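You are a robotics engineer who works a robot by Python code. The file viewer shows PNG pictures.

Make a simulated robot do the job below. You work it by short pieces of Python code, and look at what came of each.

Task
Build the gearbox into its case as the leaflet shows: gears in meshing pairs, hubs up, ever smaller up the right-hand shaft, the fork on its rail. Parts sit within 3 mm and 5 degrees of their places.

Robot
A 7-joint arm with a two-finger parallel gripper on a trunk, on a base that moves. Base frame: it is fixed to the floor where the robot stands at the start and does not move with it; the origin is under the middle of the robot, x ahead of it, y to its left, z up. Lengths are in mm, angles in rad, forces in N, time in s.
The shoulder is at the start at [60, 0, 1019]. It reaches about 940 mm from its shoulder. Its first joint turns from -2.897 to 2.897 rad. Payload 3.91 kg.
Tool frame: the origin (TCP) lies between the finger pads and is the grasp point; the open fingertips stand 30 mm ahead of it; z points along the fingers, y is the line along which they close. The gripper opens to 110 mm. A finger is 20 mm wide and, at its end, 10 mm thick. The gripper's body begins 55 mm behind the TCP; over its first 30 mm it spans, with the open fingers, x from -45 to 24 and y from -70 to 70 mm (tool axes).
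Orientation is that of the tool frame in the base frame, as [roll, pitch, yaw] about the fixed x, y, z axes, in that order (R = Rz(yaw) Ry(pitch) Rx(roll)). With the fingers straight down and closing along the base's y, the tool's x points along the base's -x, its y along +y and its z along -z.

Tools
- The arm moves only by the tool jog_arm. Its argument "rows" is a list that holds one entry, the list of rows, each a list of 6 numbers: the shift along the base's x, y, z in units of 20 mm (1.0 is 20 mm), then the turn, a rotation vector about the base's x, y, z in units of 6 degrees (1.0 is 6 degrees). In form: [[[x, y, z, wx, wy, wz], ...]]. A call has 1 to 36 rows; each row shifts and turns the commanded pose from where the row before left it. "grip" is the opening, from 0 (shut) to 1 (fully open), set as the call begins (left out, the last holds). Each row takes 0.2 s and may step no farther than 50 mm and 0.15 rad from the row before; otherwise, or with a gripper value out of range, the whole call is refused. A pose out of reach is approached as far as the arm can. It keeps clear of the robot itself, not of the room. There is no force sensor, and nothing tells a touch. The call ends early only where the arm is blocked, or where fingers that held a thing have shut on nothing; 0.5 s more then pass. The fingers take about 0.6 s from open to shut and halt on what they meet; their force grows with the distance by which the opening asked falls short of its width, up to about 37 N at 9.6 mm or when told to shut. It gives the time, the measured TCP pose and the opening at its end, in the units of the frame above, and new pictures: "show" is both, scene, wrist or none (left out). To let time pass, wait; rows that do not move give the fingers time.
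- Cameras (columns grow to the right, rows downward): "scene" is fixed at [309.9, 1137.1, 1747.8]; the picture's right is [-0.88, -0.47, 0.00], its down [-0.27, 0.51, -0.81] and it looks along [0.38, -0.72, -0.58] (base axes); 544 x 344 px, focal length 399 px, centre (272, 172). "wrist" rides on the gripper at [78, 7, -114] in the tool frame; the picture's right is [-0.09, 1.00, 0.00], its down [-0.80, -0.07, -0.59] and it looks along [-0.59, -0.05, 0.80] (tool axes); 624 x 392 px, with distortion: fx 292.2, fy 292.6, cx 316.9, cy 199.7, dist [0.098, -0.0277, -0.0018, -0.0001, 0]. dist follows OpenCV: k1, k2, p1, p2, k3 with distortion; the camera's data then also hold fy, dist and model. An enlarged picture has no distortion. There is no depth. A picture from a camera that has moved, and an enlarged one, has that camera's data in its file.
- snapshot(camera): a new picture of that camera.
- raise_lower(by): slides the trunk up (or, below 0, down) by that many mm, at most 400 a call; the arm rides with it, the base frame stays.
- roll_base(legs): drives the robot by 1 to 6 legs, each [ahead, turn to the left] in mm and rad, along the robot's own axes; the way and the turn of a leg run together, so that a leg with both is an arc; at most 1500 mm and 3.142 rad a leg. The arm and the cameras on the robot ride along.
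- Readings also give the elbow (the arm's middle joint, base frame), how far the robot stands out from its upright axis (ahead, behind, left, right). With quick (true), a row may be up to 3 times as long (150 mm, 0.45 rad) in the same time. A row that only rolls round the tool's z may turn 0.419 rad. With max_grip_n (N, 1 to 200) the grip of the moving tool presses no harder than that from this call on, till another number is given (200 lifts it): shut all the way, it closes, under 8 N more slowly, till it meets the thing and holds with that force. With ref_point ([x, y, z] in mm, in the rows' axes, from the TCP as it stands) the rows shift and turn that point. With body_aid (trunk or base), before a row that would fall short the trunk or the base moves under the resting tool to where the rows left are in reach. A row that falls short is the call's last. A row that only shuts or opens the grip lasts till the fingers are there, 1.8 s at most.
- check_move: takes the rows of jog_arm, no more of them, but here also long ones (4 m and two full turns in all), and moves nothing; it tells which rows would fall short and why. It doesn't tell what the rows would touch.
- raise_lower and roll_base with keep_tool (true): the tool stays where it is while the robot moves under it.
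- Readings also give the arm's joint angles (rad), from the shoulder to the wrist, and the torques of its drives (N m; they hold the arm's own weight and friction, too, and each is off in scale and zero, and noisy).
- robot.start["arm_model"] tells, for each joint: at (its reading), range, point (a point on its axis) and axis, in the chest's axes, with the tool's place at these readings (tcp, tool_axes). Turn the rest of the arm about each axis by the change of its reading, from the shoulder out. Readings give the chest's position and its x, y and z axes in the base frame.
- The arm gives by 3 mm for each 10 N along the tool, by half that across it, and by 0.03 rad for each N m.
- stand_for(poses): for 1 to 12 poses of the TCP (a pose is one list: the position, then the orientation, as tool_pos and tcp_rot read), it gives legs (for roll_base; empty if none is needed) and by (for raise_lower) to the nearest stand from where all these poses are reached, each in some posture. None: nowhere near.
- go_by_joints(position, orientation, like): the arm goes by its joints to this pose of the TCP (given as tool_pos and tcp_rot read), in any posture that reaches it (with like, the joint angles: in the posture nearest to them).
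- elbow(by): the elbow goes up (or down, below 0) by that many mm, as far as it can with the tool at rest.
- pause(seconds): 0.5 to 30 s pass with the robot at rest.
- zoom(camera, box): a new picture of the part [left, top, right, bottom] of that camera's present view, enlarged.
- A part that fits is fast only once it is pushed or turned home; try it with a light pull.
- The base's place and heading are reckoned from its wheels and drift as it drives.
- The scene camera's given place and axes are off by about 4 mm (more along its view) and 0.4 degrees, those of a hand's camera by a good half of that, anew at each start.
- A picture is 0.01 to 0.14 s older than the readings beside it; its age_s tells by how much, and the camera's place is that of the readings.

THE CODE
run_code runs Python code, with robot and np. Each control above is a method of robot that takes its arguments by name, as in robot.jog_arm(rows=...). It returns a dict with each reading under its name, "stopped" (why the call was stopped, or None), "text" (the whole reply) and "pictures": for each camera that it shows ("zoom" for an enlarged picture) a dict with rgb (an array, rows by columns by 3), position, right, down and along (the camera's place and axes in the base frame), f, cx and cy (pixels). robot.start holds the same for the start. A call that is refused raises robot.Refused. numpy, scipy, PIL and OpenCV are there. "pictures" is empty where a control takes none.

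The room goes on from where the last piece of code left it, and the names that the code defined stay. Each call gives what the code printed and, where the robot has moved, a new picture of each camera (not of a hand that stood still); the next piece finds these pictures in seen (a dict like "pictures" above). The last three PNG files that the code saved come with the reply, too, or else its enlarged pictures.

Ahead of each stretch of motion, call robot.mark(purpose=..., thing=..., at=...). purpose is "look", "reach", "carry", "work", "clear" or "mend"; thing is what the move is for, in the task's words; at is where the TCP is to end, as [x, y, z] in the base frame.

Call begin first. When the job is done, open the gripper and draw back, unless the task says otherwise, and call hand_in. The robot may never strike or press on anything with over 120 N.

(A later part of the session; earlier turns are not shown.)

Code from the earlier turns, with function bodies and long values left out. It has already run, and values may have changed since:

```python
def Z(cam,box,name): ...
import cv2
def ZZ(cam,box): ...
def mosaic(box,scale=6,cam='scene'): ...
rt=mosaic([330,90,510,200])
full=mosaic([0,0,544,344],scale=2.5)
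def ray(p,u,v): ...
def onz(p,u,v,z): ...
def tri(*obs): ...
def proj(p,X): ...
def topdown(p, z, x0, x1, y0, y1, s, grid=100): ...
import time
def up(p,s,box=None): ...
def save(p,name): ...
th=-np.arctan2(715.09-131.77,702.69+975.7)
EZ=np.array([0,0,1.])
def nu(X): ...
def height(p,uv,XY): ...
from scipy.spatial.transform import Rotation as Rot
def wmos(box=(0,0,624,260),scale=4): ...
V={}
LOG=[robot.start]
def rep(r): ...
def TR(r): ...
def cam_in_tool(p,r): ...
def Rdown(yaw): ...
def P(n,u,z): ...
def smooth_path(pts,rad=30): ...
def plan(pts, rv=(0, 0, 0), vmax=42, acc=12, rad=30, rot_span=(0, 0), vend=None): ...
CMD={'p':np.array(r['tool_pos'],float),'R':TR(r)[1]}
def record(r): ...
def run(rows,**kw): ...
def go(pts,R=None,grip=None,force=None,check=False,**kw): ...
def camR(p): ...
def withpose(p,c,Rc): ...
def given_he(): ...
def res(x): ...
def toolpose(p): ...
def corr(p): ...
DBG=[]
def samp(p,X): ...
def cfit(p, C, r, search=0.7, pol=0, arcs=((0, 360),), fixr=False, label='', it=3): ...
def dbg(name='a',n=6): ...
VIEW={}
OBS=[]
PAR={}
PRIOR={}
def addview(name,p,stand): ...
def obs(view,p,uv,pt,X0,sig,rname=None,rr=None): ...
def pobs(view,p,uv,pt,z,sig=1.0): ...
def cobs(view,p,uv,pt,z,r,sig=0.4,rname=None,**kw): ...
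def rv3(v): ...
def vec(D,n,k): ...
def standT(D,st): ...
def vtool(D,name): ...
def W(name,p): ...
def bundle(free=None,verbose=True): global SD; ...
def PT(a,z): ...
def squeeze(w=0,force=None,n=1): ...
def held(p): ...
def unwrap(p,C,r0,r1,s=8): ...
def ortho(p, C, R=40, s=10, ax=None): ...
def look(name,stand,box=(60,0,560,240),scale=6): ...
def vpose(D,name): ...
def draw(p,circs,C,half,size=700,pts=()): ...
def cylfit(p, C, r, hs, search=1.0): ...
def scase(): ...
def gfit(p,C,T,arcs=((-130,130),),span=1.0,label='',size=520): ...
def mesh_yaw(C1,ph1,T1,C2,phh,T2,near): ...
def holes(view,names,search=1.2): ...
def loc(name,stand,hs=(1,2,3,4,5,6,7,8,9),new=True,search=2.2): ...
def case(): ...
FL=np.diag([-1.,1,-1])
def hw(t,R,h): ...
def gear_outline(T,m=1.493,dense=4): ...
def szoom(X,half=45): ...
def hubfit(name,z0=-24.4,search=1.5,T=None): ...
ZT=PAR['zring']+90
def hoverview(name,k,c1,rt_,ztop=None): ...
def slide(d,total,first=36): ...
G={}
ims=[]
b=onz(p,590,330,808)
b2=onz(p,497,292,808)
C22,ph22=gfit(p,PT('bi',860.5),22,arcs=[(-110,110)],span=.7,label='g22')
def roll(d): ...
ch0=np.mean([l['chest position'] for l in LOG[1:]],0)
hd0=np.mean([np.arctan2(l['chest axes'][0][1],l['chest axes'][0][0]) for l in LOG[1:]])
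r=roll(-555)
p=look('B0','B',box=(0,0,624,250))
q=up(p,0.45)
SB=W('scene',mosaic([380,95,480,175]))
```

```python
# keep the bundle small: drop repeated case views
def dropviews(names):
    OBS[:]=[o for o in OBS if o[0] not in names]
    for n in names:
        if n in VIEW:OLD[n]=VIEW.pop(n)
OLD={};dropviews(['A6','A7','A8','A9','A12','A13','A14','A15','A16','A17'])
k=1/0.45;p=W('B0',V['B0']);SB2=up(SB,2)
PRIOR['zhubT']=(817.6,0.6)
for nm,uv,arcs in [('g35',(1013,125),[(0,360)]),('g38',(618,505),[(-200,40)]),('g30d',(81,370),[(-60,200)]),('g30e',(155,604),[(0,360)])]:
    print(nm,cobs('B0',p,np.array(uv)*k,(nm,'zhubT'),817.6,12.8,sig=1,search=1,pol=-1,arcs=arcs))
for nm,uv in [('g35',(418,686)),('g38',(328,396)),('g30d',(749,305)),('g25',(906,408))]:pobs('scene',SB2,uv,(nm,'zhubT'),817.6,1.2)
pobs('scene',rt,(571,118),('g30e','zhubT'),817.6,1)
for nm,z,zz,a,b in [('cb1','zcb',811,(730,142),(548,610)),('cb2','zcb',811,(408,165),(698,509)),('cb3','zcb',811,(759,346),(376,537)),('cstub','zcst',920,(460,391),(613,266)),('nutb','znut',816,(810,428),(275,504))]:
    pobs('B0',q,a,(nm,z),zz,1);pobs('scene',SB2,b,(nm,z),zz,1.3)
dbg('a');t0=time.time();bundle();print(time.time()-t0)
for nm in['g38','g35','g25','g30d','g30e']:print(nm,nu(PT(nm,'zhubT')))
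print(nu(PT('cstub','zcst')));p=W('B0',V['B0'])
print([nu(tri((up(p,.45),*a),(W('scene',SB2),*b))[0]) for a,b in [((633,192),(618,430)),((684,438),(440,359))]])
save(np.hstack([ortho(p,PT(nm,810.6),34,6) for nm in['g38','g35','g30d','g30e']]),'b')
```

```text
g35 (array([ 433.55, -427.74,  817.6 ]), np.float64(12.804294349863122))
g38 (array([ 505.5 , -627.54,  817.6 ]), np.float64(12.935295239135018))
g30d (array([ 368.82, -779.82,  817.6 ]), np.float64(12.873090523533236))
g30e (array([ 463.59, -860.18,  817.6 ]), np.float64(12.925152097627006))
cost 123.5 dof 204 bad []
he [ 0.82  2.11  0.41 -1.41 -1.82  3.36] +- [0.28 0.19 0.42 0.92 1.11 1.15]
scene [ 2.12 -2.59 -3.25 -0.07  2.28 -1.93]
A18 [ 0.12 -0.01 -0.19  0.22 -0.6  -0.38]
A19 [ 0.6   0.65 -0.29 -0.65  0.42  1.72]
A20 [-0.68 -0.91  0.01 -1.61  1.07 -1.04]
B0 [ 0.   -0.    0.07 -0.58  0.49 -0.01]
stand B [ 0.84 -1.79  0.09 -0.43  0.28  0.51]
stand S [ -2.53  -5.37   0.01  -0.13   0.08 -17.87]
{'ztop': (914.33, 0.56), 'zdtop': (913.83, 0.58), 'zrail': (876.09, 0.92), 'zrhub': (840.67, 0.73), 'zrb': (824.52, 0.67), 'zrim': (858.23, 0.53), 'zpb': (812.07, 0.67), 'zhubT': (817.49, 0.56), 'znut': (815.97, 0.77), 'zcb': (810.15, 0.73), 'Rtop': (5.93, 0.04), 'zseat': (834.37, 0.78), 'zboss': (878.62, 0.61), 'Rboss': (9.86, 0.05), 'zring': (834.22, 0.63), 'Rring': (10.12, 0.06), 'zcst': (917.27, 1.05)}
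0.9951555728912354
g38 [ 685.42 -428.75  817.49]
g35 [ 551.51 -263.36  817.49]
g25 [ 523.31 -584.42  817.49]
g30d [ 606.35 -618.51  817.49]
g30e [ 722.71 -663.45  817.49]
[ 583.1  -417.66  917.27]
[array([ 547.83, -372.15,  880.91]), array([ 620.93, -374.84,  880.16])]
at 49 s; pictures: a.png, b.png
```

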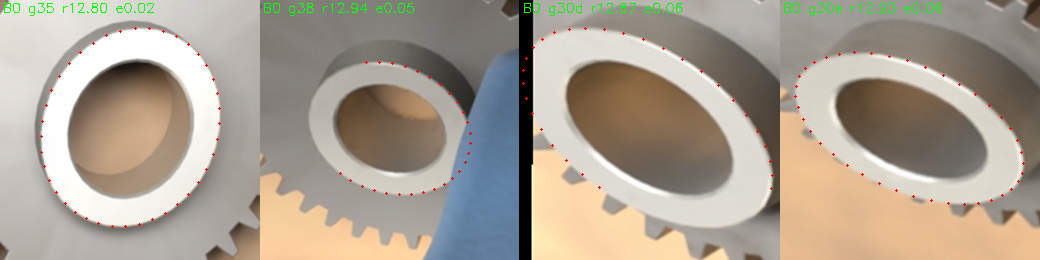

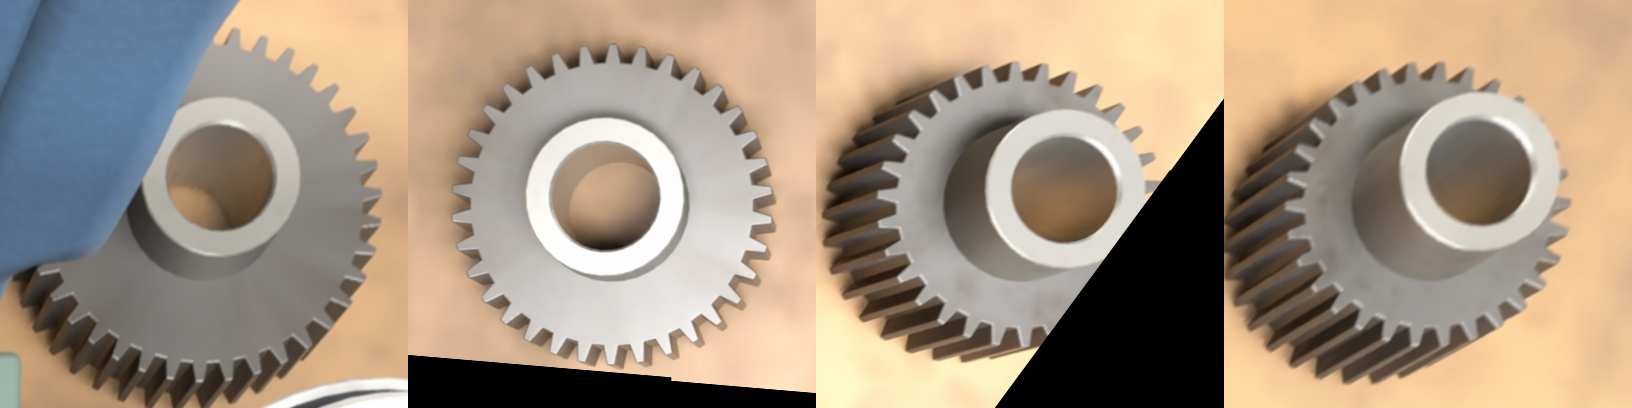

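```python
def toS(X,st):
    Rs,ts=standT(PAR,st);return Rs.T@(X-ts)
def hover_gear(name,st,T,ztop=None):
    look(name,st,box=(200,40,430,230));t,R=vtool(PAR,name)
    tz=(t[2]+LOG[-1]['tool_pos'][2]+CMD['p'][2])/3-0.3
    z0=(ztop or PAR['zhubT'])-tz;out=hubfit(name,z0=z0,search=2.5,T=T)
    print('z by size',(z0-113.8)*12.98/cfit(held(V[name]),out[1],12.95,search=.4)[1]+113.8,'z0',z0);DBG.pop()
    DBG.append(cv2.resize(V[name]['rgb'][:,120:1260],(260,260),interpolation=cv2.INTER_AREA));dbg('a');return out
c=CMD['p'];g=toS(PT('g38',862),'B')
robot.mark(purpose='reach',thing='largest loose gear',at=(g-20*EZ).round().tolist())
r=go([g+110*EZ,g],Rdown(th),grip=44,rad=55)
c1,c2,ph=hover_gear('B1','B',38)
```

```text
t 51.1 stopped None pos [ 506.2 -624.9  862.2] nu [ 683.29 -424.09  862.2 ] rot [-3.136, 0.002, 2.806] w 43.7
  q [1.674, 0.719, -0.321, 1.66, 0.288, 0.806, -0.557] tau [0.15, -19.59, -1.81, -5.67, 0.06, -0.03, -0.02]
  rows 10 ["joints allow a turn about the tool's z of: [4.189, -3.142]"] trunk [-465.0, 145.0]
  read-cmd [0.69 3.3  0.59] rot mrad [-5.94 -0.05 -1.11] cam in cmd [  77.64   11.66 -112.79] cam in read [  76.99    7.6  -112.4 ]
held bore [ -0.27  -2.58 -43.74] 9.04 hub [ -0.43  -2.56 -43.74] 12.86
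held T 38 C [ -0.38  -2.61 -50.74] phase deg 8.27 m 1.4887
z by size -45.246205907128555 z0 -43.74181079316918
at 51 s; pictures: scene, wrist, a.png
```

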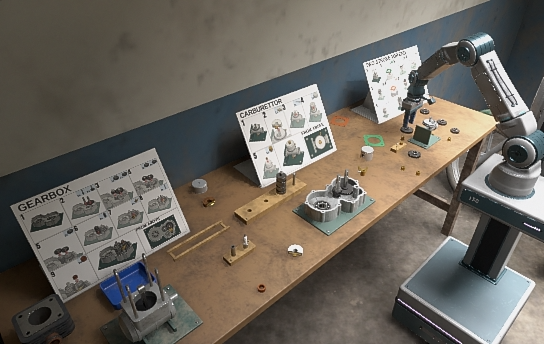

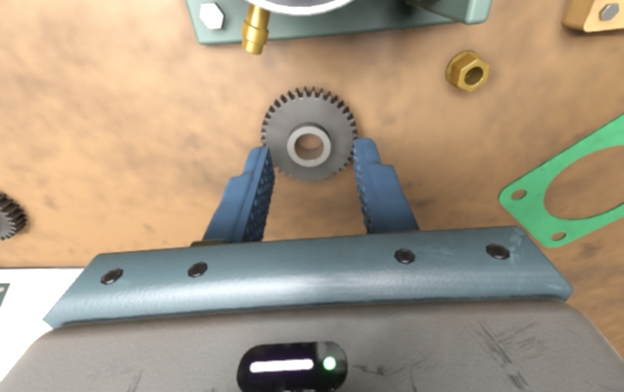

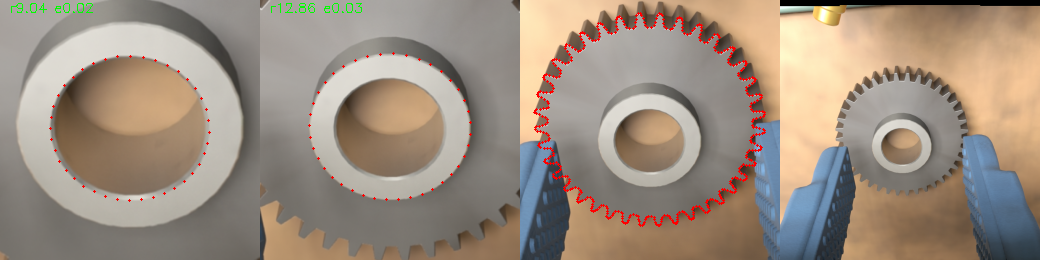

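```python
CMD['p']=CMD['p']+P(0,1.8,0);CMD['R']=rv3([-3,0,0])@CMD['R']
g=CMD['p']+P(0,-2.6,-20.2)
r=go([g+9*EZ,g],Rdown(th),rad=6,acc=8)
r=squeeze()
look('B2','B',box=(200,60,430,230));c1,c2,ph=hubfit('B2',T=38);dbg('a')
```

```text
t 52.2 stopped None pos [ 504.9 -626.9  841. ] nu [ 682.72 -426.4   841.  ] rot [-3.136, 0.002, 2.806] w 43.7
  q [1.686, 0.75, -0.311, 1.667, 0.3, 0.768, -0.569] tau [-0.87, -19.86, -1.64, -5.22, 0.02, 0.0, -0.01]
  rows 4 ["joints allow a turn about the tool's z of: [4.189, -3.142]"] trunk [-465.0, 145.0]
  read-cmd [-0.34  2.05 -0.41] rot mrad [-5.94 -0.05 -1.11] cam in cmd [  79.08    9.31 -113.59] cam in read [  77.86    6.76 -114.2 ]
t 52.8 stopped None pos [ 505.1 -627.   841.5] nu [ 682.94 -426.43  841.5 ] rot [-3.138, 0.002, 2.806] w 25.0
  q [1.686, 0.75, -0.311, 1.667, 0.302, 0.77, -0.571] tau [-0.07, -19.71, -1.52, -4.79, 0.01, -0.08, -0.09]
  rows 1 ["joints allow a turn about the tool's z of: [4.189, -3.142]"] trunk [-465.0, 145.0]
  read-cmd [-0.14  1.95  0.09] rot mrad [-4.05 -0.71 -1.11] cam in cmd [  78.92    9.15 -114.09] cam in read [  77.92    6.86 -114.18]
held bore [  0.73   0.08 -24.4 ] 9.06 hub [  0.57   0.1  -24.4 ] 12.89
held T 38 C [  0.64   0.05 -31.4 ] phase deg 8.21 m 1.493
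at 53 s; pictures: scene, wrist, a.png
```

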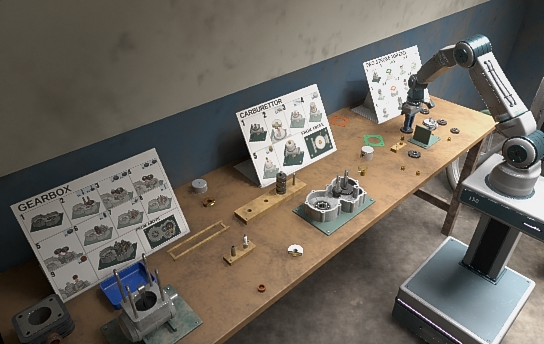

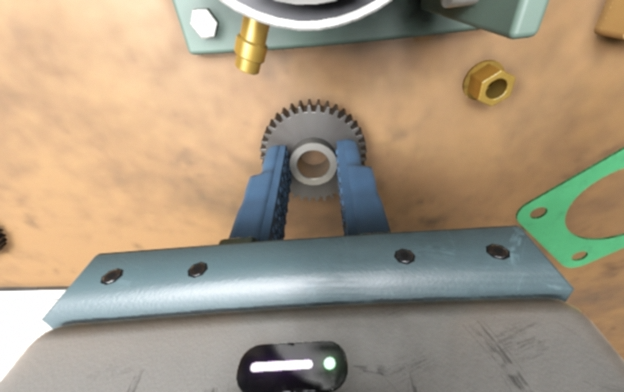

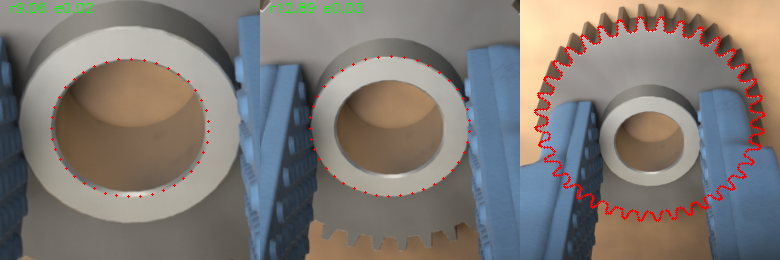

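```python
def syaw(st):return PAR.get('st%s#5'%st,0)/1000
yaw=mesh_yaw(PT('bi',0),ph22,22,PT('bo',0),ph,38,th);print(np.degrees(yaw-th))
ZT=PAR['zring']+90
robot.mark(purpose='carry',thing='largest loose gear',at=toS(PT('bo',892),'B').round().tolist())
c=CMD['p'];g=toS(PT('bo',ZT+41.4+8)-P(0.6+0.5,0.3,0),'B')
pts=[np.r_[c[:2],g[2]],g+32*EZ,g]
go(pts,Rdown(yaw-syaw('B')),rad=[80,28],acc=10,check=True)
r=go(pts,Rdown(yaw-syaw('B')),rad=[80,28],acc=10)
t,R=loc('B3','B',search=3.5);c1,c2,ph=hubfit('B3',T=38);DBG.clear()
save(up(V['B3'],.5),'b')
s_=hoverview('B3','bo',(c1+c2)/2,29.7)
```

```text
-2.6509449079251777
22 every row is in reach
t 58.1 stopped None pos [610.9 -16.7 973.8] nu [582.53 184.78 973.8 ] rot [-3.14, 0.001, 2.757] w 25.1
  q [0.635, 0.67, -0.208, 1.353, 0.141, 1.133, 0.754] tau [-0.52, -22.08, -1.28, -7.47, 0.05, -0.03, -0.04]
  rows 22 ["joints allow a turn about the tool's z of: [2.618, -4.363]"] trunk [-465.0, 145.0]
  read-cmd [-1.32  0.3   0.28] rot mrad [-1.85 -0.33 -3.33] cam in cmd [  77.6     7.03 -115.18] cam in read [  76.18    6.8  -114.99]
cost 159.2 dof 411 bad []
cost 159.2 dof 411 bad []
B3 [1, 6, 8, 9] tool [585.08 181.12 974.29] axis [-0.99 -2.55] tool-cmd [ 1.22 -3.81  0.76] d [-0.69 -2.33 -0.26 -2.68  1.05 -1.42]
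held bore [  0.75   0.04 -24.4 ] 9.06 hub [  0.63   0.07 -24.4 ] 12.92
held T 38 C [  0.62  -0.05 -31.4 ] phase deg 8.14 m 1.4877
hub-shaft [-0.62 -2.83 25.67]
shaft in scene (np.float64(0.05596377433268174), np.float64(7.437804453193706)) wrist (np.float64(-0.7350477213969819), np.float64(8.665270386280525))
at 58 s; pictures: scene, wrist, b.png, a.png
```

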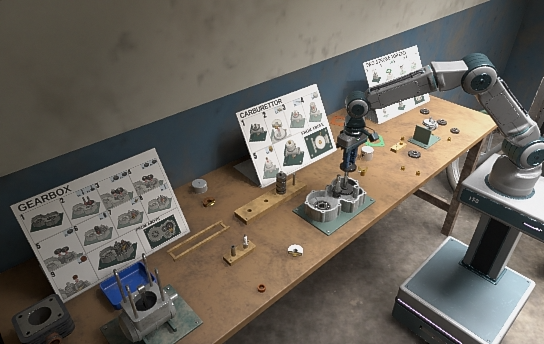

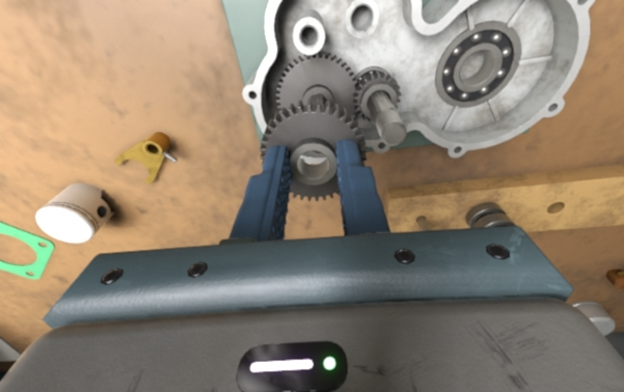

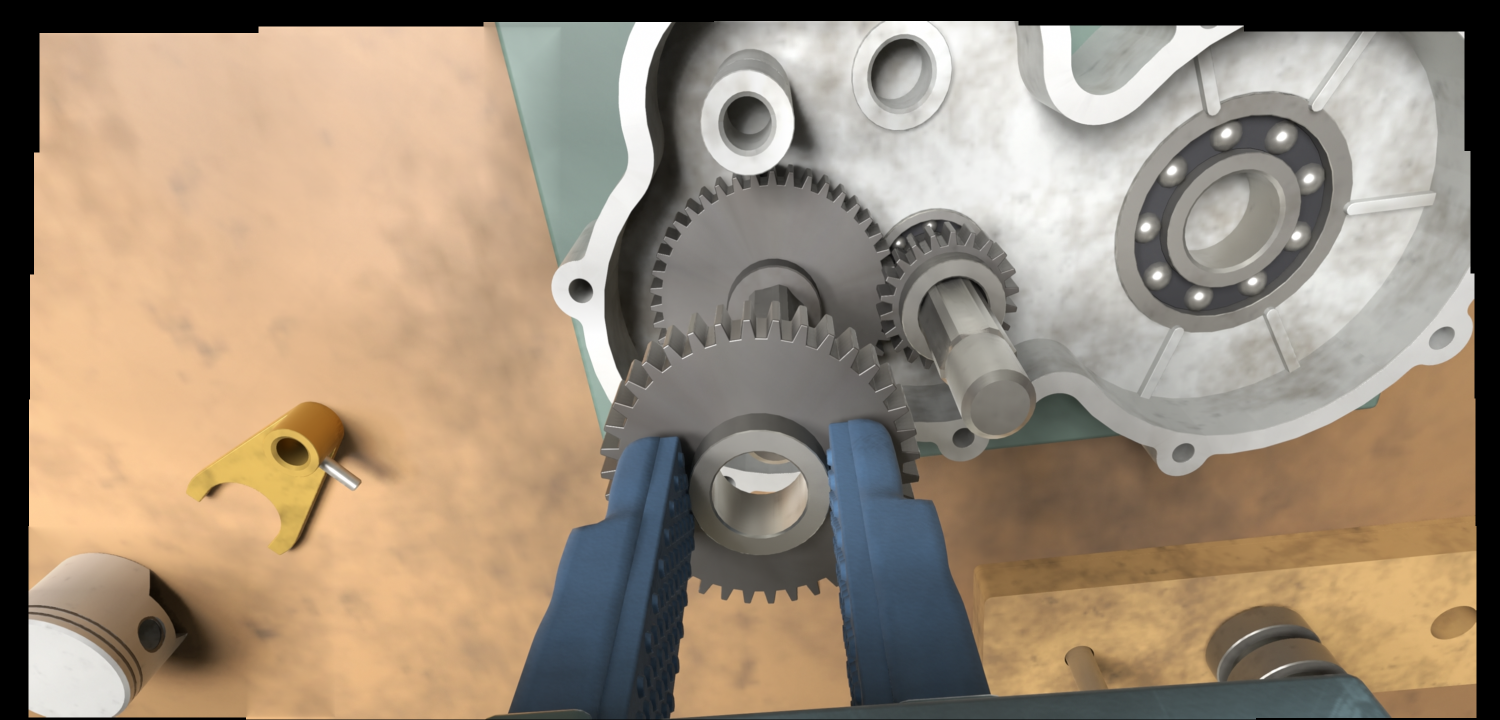

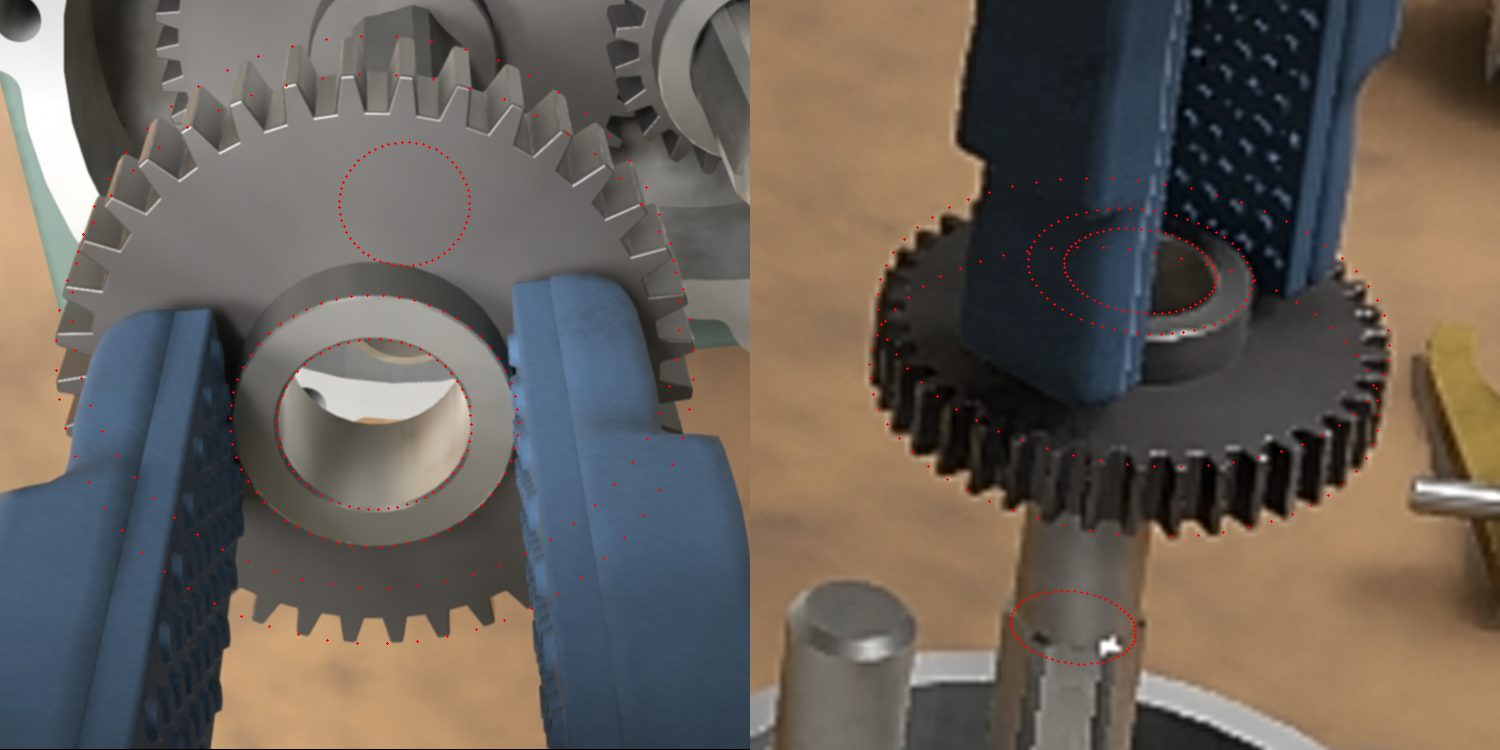

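```python
def extra(name,which='db'):
    p=W(name,V[name])
    if 'd' in which:cobs(name,p,PT('bd','zseat'),('bd','zseat'),0,8.65,sig=0.7,pol=1,search=.6)
    if 'b' in which:cobs(name,p,PT('bb','zboss'),('bb','zboss'),0,6.14,sig=0.7,pol=1,search=.5)
extra('B3');DBG.clear();bundle();case()
t,R=vtool(PAR,'B3');H=hw(t,R,(c1+c2)/2);d=PT('bo',PAR['zring']+33.3)+P(0,-0.2,0)-H;print(nu(d))
ok=slide(np.r_[d[:2],0]+P(-0.3,0,0),-d[2]+1.0,first=40)
t,R=loc('B4','B');c1,c2,ph=hubfit('B4',T=38);DBG.clear();print('hub top',nu(hw(t,R,c2)))
def seatview(name,k,z):save(np.hstack([draw(W(name,V[name]),[],PT(k,z),45,750),draw(szoom(PT(k,z)),[],PT(k,z),55,750)]),'a')
seatview('B4','bo',865)
```

```text
cost 128.1 dof 216 bad []
he [ 0.89  2.17  0.16 -1.3  -1.72  3.77] +- [0.27 0.18 0.39 0.91 1.1  1.03]
scene [ 3.06  0.29 -3.38 -0.68  2.79 -1.96]
B0 [ 0.16  0.17  0.1  -0.28  0.28 -0.06]
B1 [0. 0. 0. 0. 0. 0.]
B2 [0. 0. 0. 0. 0. 0.]
B3 [-0.16 -0.18 -0.23 -0.36 -0.35 -0.46]
stand B [ 0.15 -4.38 -0.16 -0.52  0.07  0.52]
stand S [ -3.18  -7.51   0.01  -0.25   0.12 -18.65]
{'ztop': (914.47, 0.56), 'zdtop': (914.03, 0.57), 'zrail': (876.31, 0.91), 'zrhub': (840.73, 0.73), 'zrb': (824.68, 0.66), 'zrim': (858.46, 0.51), 'zpb': (812.28, 0.65), 'zhubT': (817.01, 0.48), 'znut': (815.28, 0.66), 'zcb': (809.5, 0.62), 'Rtop': (5.94, 0.04), 'zseat': (834.68, 0.71), 'zboss': (878.94, 0.56), 'Rboss': (9.86, 0.05), 'zring': (834.52, 0.6), 'Rring': (10.12, 0.06), 'zcst': (916.67, 0.98)}
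bi [587.17 228.79 834.52]
bo [586.24 183.89 834.52]
bd [537.08 222.76 834.68]
bb [536.3  184.76 878.94]
[  0.52   3.02 -81.84]
t 59.5 stopped None pos [612.4 -13.7 934.4] nu [582.96 188.1  934.4 ] rot [-3.14, 0.001, 2.757] w 25.0
  q [0.635, 0.717, -0.202, 1.388, 0.152, 1.051, 0.749] tau [-0.63, -21.66, -1.17, -6.98, 0.08, 0.23, -0.02]
  rows 6 ["joints allow a turn about the tool's z of: [2.793, -4.363]"] trunk [-465.0, 145.0]
  read-cmd [-1.01  0.52  0.88] rot mrad [-1.85 -0.33 -3.33] cam in cmd [  78.07    7.94 -114.58] cam in read [  76.85    7.4  -113.79]
t 60.9 stopped None pos [613.5 -13.2 894.9] nu [583.83 188.93 894.9 ] rot [-3.14, 0.001, 2.757] w 25.0
  q [0.637, 0.773, -0.195, 1.415, 0.166, 0.97, 0.74] tau [-0.25, -19.91, -1.03, -6.5, 0.12, -0.24, 0.05]
  rows 6 ["joints allow a turn about the tool's z of: [2.793, -4.363]"] trunk [-465.0, 145.0]
  read-cmd [0.09 1.02 4.22] rot mrad [-1.85 -0.33 -3.33] cam in cmd [  78.85    7.73 -117.32] cam in read [  78.46    6.31 -113.19]
cost 140.8 dof 425 bad []
cost 140.9 dof 425 bad []
B4 [6, 9] tool [585.47 184.34 893.04] axis [-1.54 -0.58] tool-cmd [ 1.39 -3.61  2.35] d [ 1.27 -0.75 -0.48 -0.94  0.15 -0.52]
held bore [  0.5   -0.08 -24.4 ] 8.77 hub [  0.58   0.08 -24.4 ] 12.88
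held T 38 C [  0.68   0.03 -31.4 ] phase deg 8.16 m 1.4953
hub top [586.01 184.38 868.64]
at 61 s; pictures: scene, wrist, a.png
```

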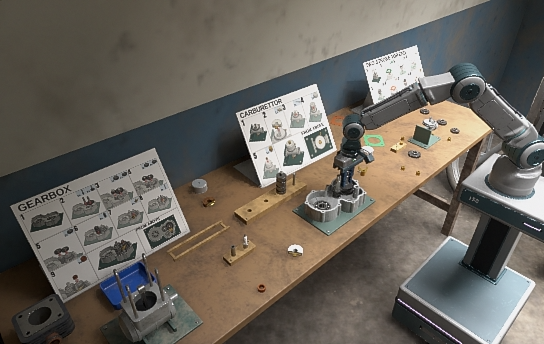

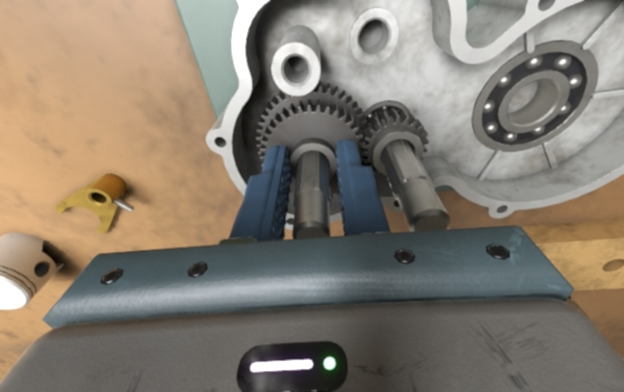

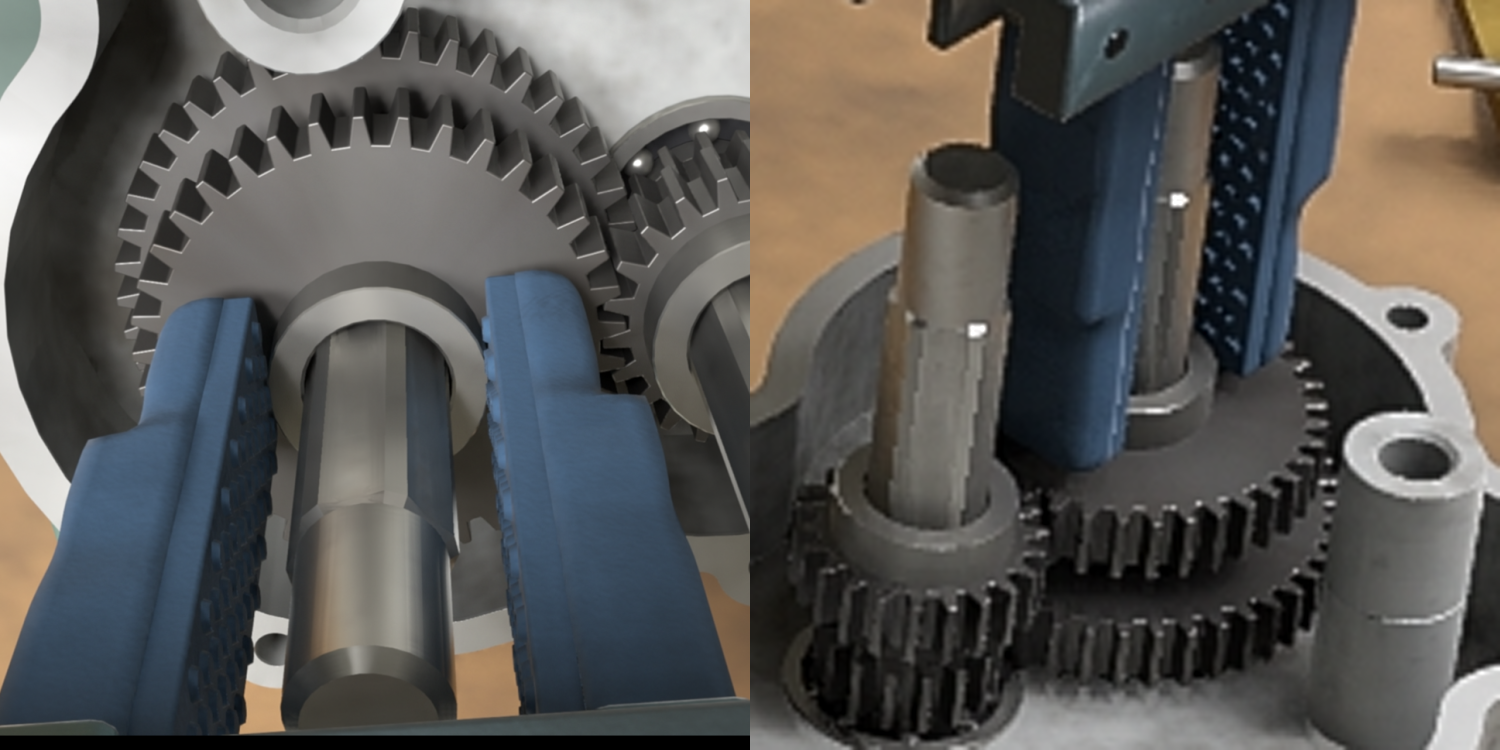

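```python
dropviews(['B1','B2','B4'])
def release_and_reach(prev,thing,nm,T,view,st='B',w=32):
    c=CMD['p'];top=np.r_[c[:2],995]
    robot.mark(purpose='clear',thing=prev,at=top.round().tolist());squeeze(w)
    g=toS(PT(nm,862),st);robot.mark(purpose='reach',thing=thing,at=(g-20*EZ).round().tolist())
    rows=plan([c,top,np.r_[g[:2],990],g],Rot.from_matrix(Rdown(th)@CMD['R'].T).as_rotvec(),rad=[35,70],vmax=46,rot_span=(min(70,995-c[2]),30))
    r=run(rows)
    return hover_gear(view,st,T)
c1,c2,ph=release_and_reach('largest loose gear','second smallest gear','g25',26,'B5')
```

```text
t 61.5 stopped None pos [613.2 -12.1 890.7] nu [583.19 189.88 890.7 ] rot [-3.139, 0.001, 2.757] w 32.3
  q [0.637, 0.777, -0.195, 1.415, 0.166, 0.967, 0.74] tau [0.28, -21.63, -1.48, -6.05, 0.03, -0.01, -0.01]
  rows 1 ["joints allow a turn about the tool's z of: [2.793, -4.363]"] trunk [-465.0, 145.0]
  read-cmd [-0.21  2.12  0.02] rot mrad [-2.78  0.04 -3.33] cam in cmd [  76.29    8.33 -114.62] cam in read [  75.21    5.89 -114.69]
t 67.1 stopped None pos [ 300.2 -720.9  862.8] nu [ 520.22 -582.4   862.8 ] rot [3.137, 0.002, 2.804] w 32.3
  q [1.957, 0.641, -0.489, 1.878, 0.44, 0.731, -1.133] tau [-0.41, -17.52, -2.55, -4.53, -0.01, 0.09, 0.04]
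  rows 25 ["joints allow a turn about the tool's z of: [4.712, -2.269]"] trunk [-465.0, 145.0]
  read-cmd [-0.87  1.19  1.04] rot mrad [ 3.68 -3.4  -3.1 ] cam in cmd [  77.35    6.99 -112.44] cam in read [  75.93    6.42 -111.52]
held bore [  1.2   -0.41 -44.32] 9.14 hub [  1.08  -0.41 -44.32] 13.0
held T 26 C [  1.07  -0.43 -51.32] phase deg 9.21 m 1.5048
z by size -44.08175447328294 z0 -44.320209248677884
at 67 s; pictures: scene, wrist, a.png
```

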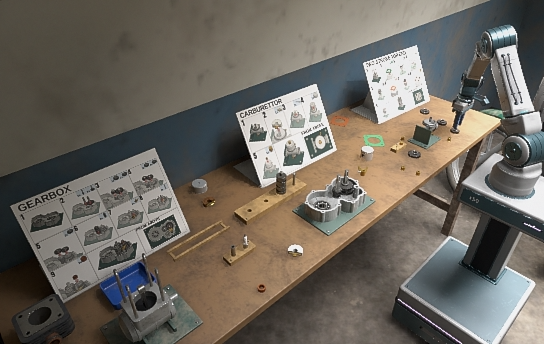

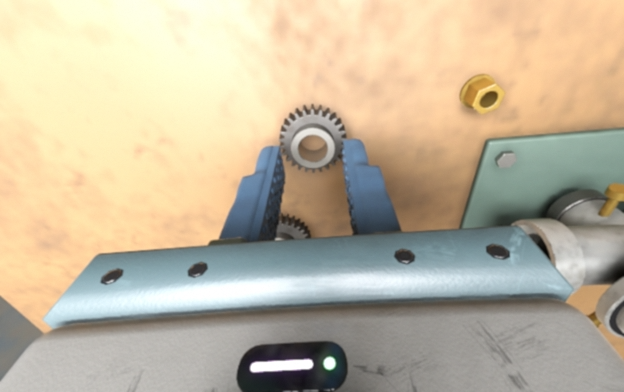

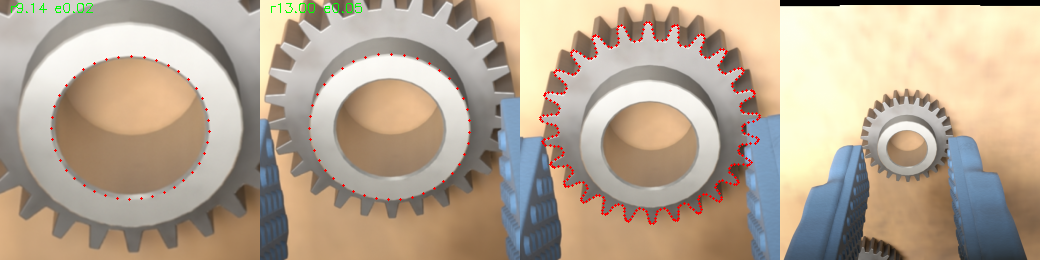

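```python
def grab(dn,du,dz,view,T,st='B'):
    g=CMD['p']+P(dn,du,dz)
    go([g+9*EZ,g],rad=6,acc=8);r=squeeze()
    look(view,st,box=(200,60,430,230));out=hubfit(view,T=T);dbg('c');dropviews([view])
    assert 24<r['width']<26.2 and abs(out[1][0])<3 and abs(out[1][1])<0.6,'bad grip'
    return out
def carry(thing,k,zseat,yaw,c2,view,T,st='B',gap=5,offs=(-0.3,0.3)):
    robot.mark(purpose='carry',thing=thing,at=toS(PT(k,zseat+24.4),st).round().tolist())
    c=CMD['p'];g=toS(PT(k,PAR['zring']+90+41.4+gap)-P(c2[0]+offs[0],offs[1],0),st)
    go([np.r_[c[:2],g[2]+28],g+30*EZ,g],Rdown(yaw-syaw(st)),rad=[75,26],acc=10,vmax=46,rot_span=(40,30))
    t,R=loc(view,st,search=2.5);extra(view,'b');bundle(free=lambda k:k.startswith('v'+view+'#'),verbose=False)
    out=hubfit(view,T=T);DBG.clear();hoverview(view,k,(out[0]+out[1])/2,T*.747+1.3);return out
dropviews(['B5'])
c1,c2,ph=grab(0.8,-0.4,-19.7,'B6',26)
c1,c2,ph=carry('second smallest gear','bi',885.2,th,c2,'B7',26)
p=W('B7',V['B7']);print(nu(cfit(p,PT('bo',868.3),12.9,search=1,arcs=[(-120,120)])[0]),nu(cfit(p,PT('bo',PAR['zring']+90),5.87,search=.9)[0]));dbg('b')
```

```text
t 68.2 stopped None pos [ 300.9 -721.4  843. ] nu [ 521.05 -582.64  843.  ] rot [3.138, 0.003, 2.805] w 32.3
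  q [1.974, 0.677, -0.466, 1.881, 0.461, 0.693, -1.148] tau [0.01, -17.73, -2.51, -4.93, 0.06, -0.03, -0.08]
  rows 4 ["joints allow a turn about the tool's z of: [4.712, -2.269]"] trunk [-465.0, 145.0]
  read-cmd [-0.79  1.33  0.94] rot mrad [ 2.4  -4.02 -2.1 ] cam in cmd [  79.29    7.63 -113.54] cam in read [  77.78    6.87 -112.81]
t 68.8 stopped None pos [ 301.  -721.6  843. ] nu [ 521.21 -582.79  843.  ] rot [3.138, 0.003, 2.805] w 25.4
  q [1.974, 0.677, -0.466, 1.88, 0.461, 0.693, -1.148] tau [-0.38, -17.75, -3.02, -4.47, -0.01, 0.01, 0.04]
  rows 1 ["joints allow a turn about the tool's z of: [4.712, -2.269]"] trunk [-465.0, 145.0]
  read-cmd [-0.69  1.13  0.94] rot mrad [ 2.4  -4.02 -2.1 ] cam in cmd [  79.16    7.56 -113.54] cam in read [  77.81    6.96 -112.81]
held bore [ -0.19  -0.01 -24.4 ] 9.11 hub [ -0.32   0.01 -24.4 ] 12.98
held T 26 C [ -0.31  -0.01 -31.4 ] phase deg 9.27 m 1.5011
t 74.6 stopped None pos [631.1  27.8 971.1] nu [587.   233.44 971.1 ] rot [3.138, 0.003, 2.805] w 25.4
  q [0.62, 0.782, -0.178, 1.159, 0.134, 1.21, 0.771] tau [-0.05, -22.54, -1.18, -7.35, 0.1, 0.17, 0.02]
  rows 26 ["joints allow a turn about the tool's z of: [2.443, -4.189]"] trunk [-465.0, 145.0]
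  read-cmd [1.02 0.66 0.  ] rot mrad [ 2.4  -4.02 -1.58] cam in cmd [  75.17    8.84 -113.2 ] cam in read [  75.58    8.17 -113.4 ]
cost 147.6 dof 419 bad []
cost 147.6 dof 419 bad []
B7 [1, 2, 6, 7, 9] tool [588.85 229.52 970.64] axis [0.98 2.  ] tool-cmd [ 2.6  -2.96 -0.46] d [-1.67 -0.57  0.58 -0.69  1.28  0.67]
cost 149.7 dof 421 bad []
held bore [ -0.14  -0.02 -24.4 ] 9.11 hub [ -0.23  -0.02 -24.4 ] 13.02
held T 26 C [ -0.3   -0.09 -31.4 ] phase deg 9.19 m 1.4948
hub-shaft [ 1.47  0.68 21.75]
shaft in scene (np.float64(0.13839271240736561), np.float64(7.548782525030237)) wrist (np.float64(-0.11676566613501738), np.float64(8.318847579652031))
[586.48 184.28 868.3 ] [586.74 183.9  924.52]
at 75 s; pictures: scene, wrist, c.png, a.png, b.png
```

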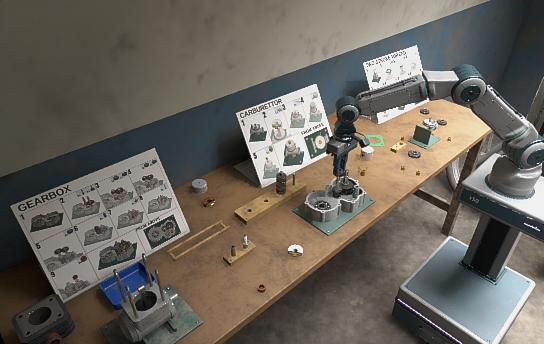

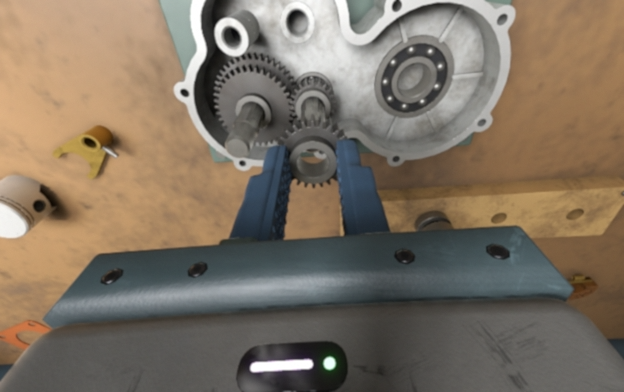

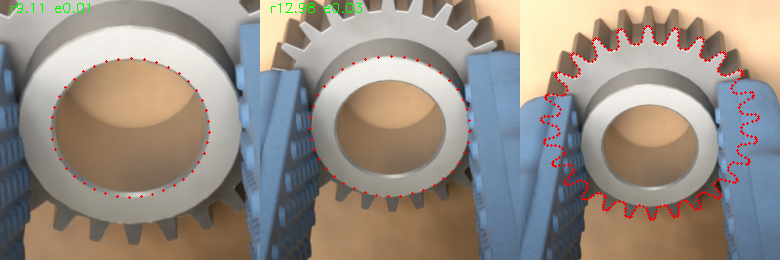

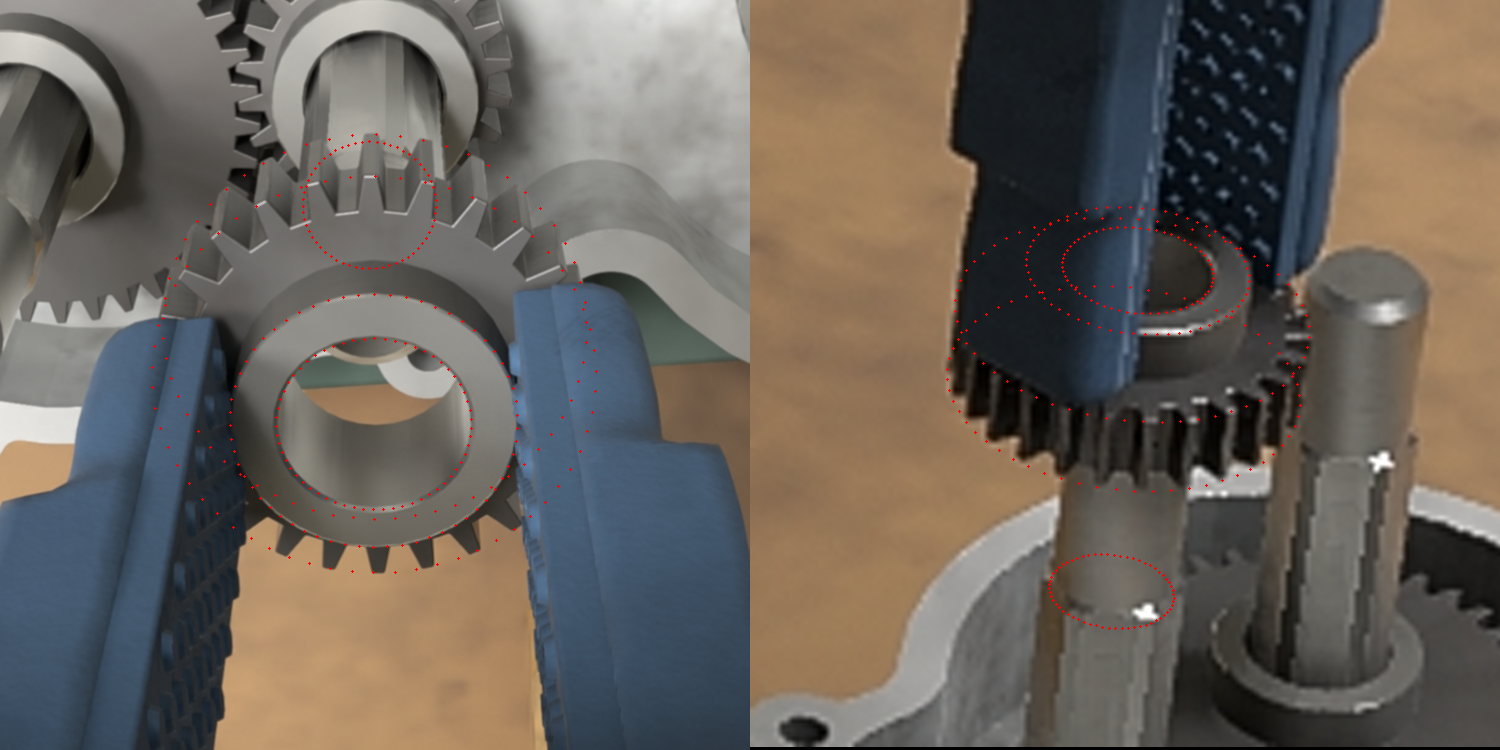

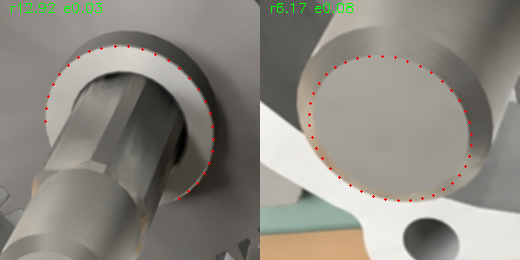

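```python
def seat(hview,k,level,h,view,T,st='B',dyaw=0):
    t,R=vtool(PAR,hview);H=hw(t,R,h);zs=PAR['zring']+17*level;d=PT(k,zs)-H;print('move',nu(d))
    ok=slide(np.r_[d[:2],0],-d[2]+1.0,first=H[2]-17-(PAR['zring']+90)+23+7)
    t,R=loc(view,st);extra(view,'db');bundle(free=lambda k:k.startswith('v'+view+'#'),verbose=False);t,R=vtool(PAR,view)
    out=hubfit(view,T=T);DBG.clear();print('hub top - nominal',nu(hw(t,R,out[1])-PT(k,zs)))
    seatview(view,k,zs-3);Rw=R@FL;phw=out[2]+np.arctan2(Rw[1,0],Rw[0,0]);dropviews([view]);return phw
ph26=seat('B7','bi',3,(c1+c2)/2,'B8',26)
```

```text
move [ -1.47  -0.68 -60.75]
t 76.1 stopped None pos [629.4  27.  936.4] nu [585.65 232.13 936.4 ] rot [3.138, 0.003, 2.805] w 25.4
  q [0.616, 0.806, -0.176, 1.213, 0.141, 1.129, 0.766] tau [-0.65, -23.46, -1.5, -6.85, -0.06, 0.06, -0.02]
  rows 6 ["joints allow a turn about the tool's z of: [2.618, -4.363]"] trunk [-465.0, 145.0]
  read-cmd [0.93 0.02 0.05] rot mrad [ 2.4  -4.02 -1.58] cam in cmd [  78.73    7.24 -113.65] cam in read [  79.27    7.2  -113.81]
t 77.4 stopped None pos [628.7  29.  909.7] nu [584.34 233.79 909.7 ] rot [3.138, 0.005, 2.805] w 25.4
  q [0.616, 0.836, -0.173, 1.237, 0.147, 1.075, 0.763] tau [-0.53, -22.0, -1.08, -5.69, 0.13, 0.19, -0.02]
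  rows 5 ["joints allow a turn about the tool's z of: [2.618, -4.363]"] trunk [-465.0, 145.0]
  read-cmd [0.23 2.02 0.35] rot mrad [ 1.74 -5.9  -1.58] cam in cmd [  76.78    8.34 -114.25] cam in read [  75.77    6.65 -114.26]
cost 154.9 dof 435 bad []
cost 154.9 dof 435 bad []
B8 [1, 3, 6, 9] tool [587.2  228.43 909.23] axis [1.69 2.55] tool-cmd [ 2.42 -3.37 -0.12] d [-0.24 -0.98 -0.09 -0.44 -0.2   0.06]
cost 155.6 dof 439 bad []
held bore [ -0.1   -0.02 -24.4 ] 9.11 hub [ -0.26   0.03 -24.4 ] 12.99
held T 26 C [ -0.31  -0.08 -31.4 ] phase deg 9.19 m 1.4956
hub top - nominal [-0.22 -0.28 -0.68]
at 77 s; pictures: scene, wrist, a.png
```

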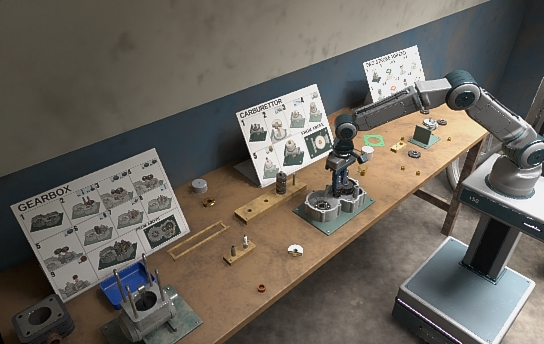

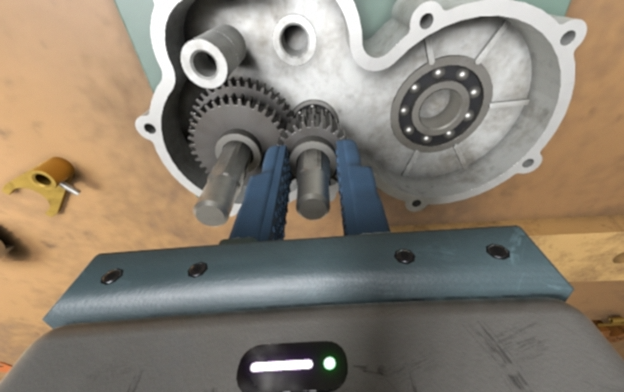

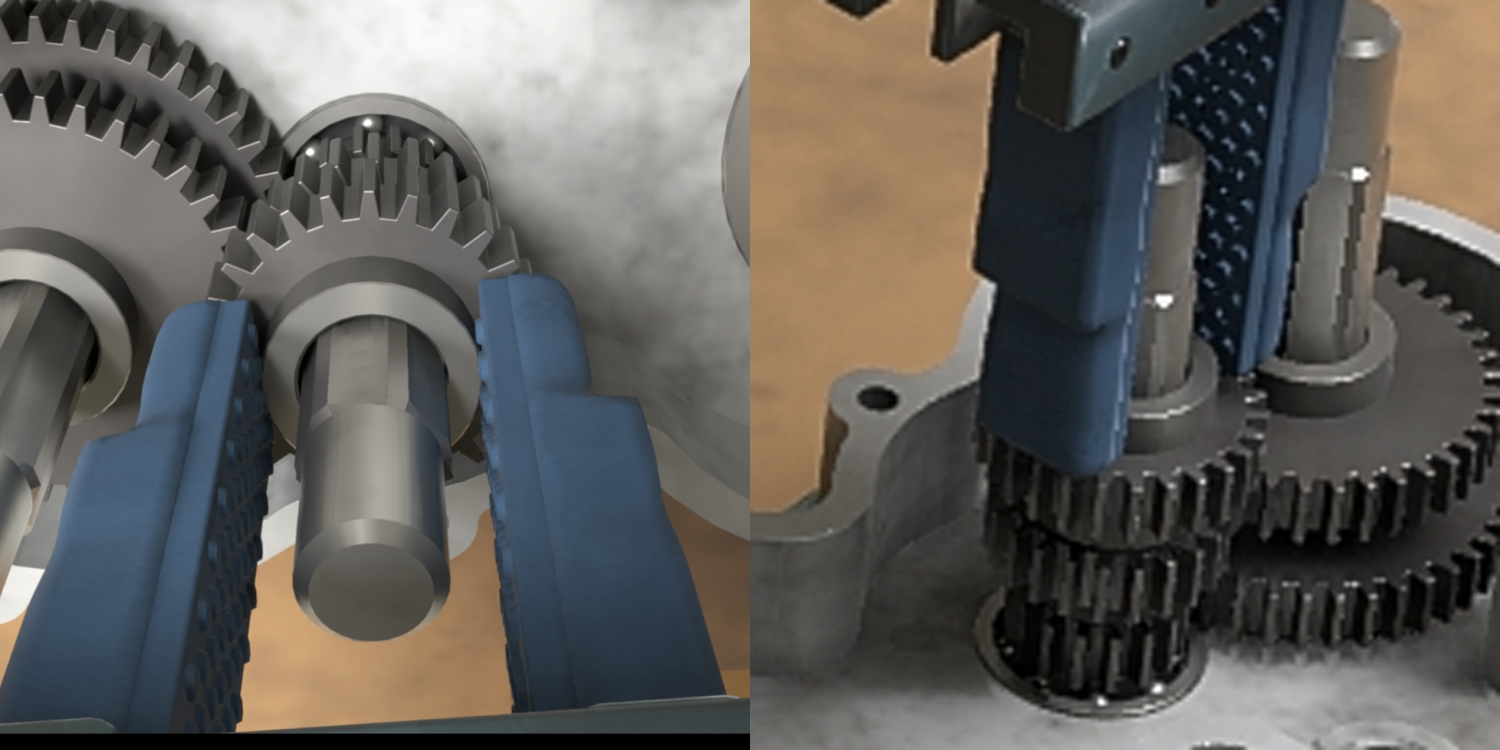

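```python
c1,c2,ph=release_and_reach('second smallest gear','second largest loose gear','g35',34,'B9')
```

```text
t 78.1 stopped None pos [629.4  27.2 909.2] nu [585.59 232.32 909.2 ] rot [3.138, 0.005, 2.805] w 32.2
  q [0.616, 0.836, -0.175, 1.241, 0.147, 1.073, 0.761] tau [-0.16, -22.43, -1.34, -6.61, 0.0, 0.06, -0.01]
  rows 1 ["joints allow a turn about the tool's z of: [2.618, -4.363]"] trunk [-465.0, 145.0]
  read-cmd [ 0.93  0.22 -0.15] rot mrad [ 1.74 -5.9  -1.58] cam in cmd [  77.94    7.41 -112.55] cam in read [  78.19    7.18 -113.07]
t 82.4 stopped None pos [ 432.2 -427.4  863.1] nu [ 548.56 -261.83  863.1 ] rot [3.138, 0.003, 2.805] w 32.2
  q [1.321, 0.41, -0.339, 2.244, 0.274, 0.524, -0.307] tau [-1.06, -13.58, -1.02, -3.98, 0.06, -0.04, 0.09]
  rows 19 ["joints allow a turn about the tool's z of: [4.189, -3.84]"] trunk [-465.0, 145.0]
  read-cmd [-1.47  0.26  1.17] rot mrad [ 2.4  -4.02 -2.1 ] cam in cmd [  77.53    7.21 -114.87] cam in read [  75.73    7.69 -113.9 ]
held bore [ -1.69   0.78 -45.29] 8.74 hub [ -1.5    0.78 -45.29] 12.86
held T 34 C [ -1.47   0.73 -52.29] phase deg 10.44 m 1.4909
z by size -46.763919213577296 z0 -45.29037556865387
at 82 s; pictures: scene, wrist, a.png
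```

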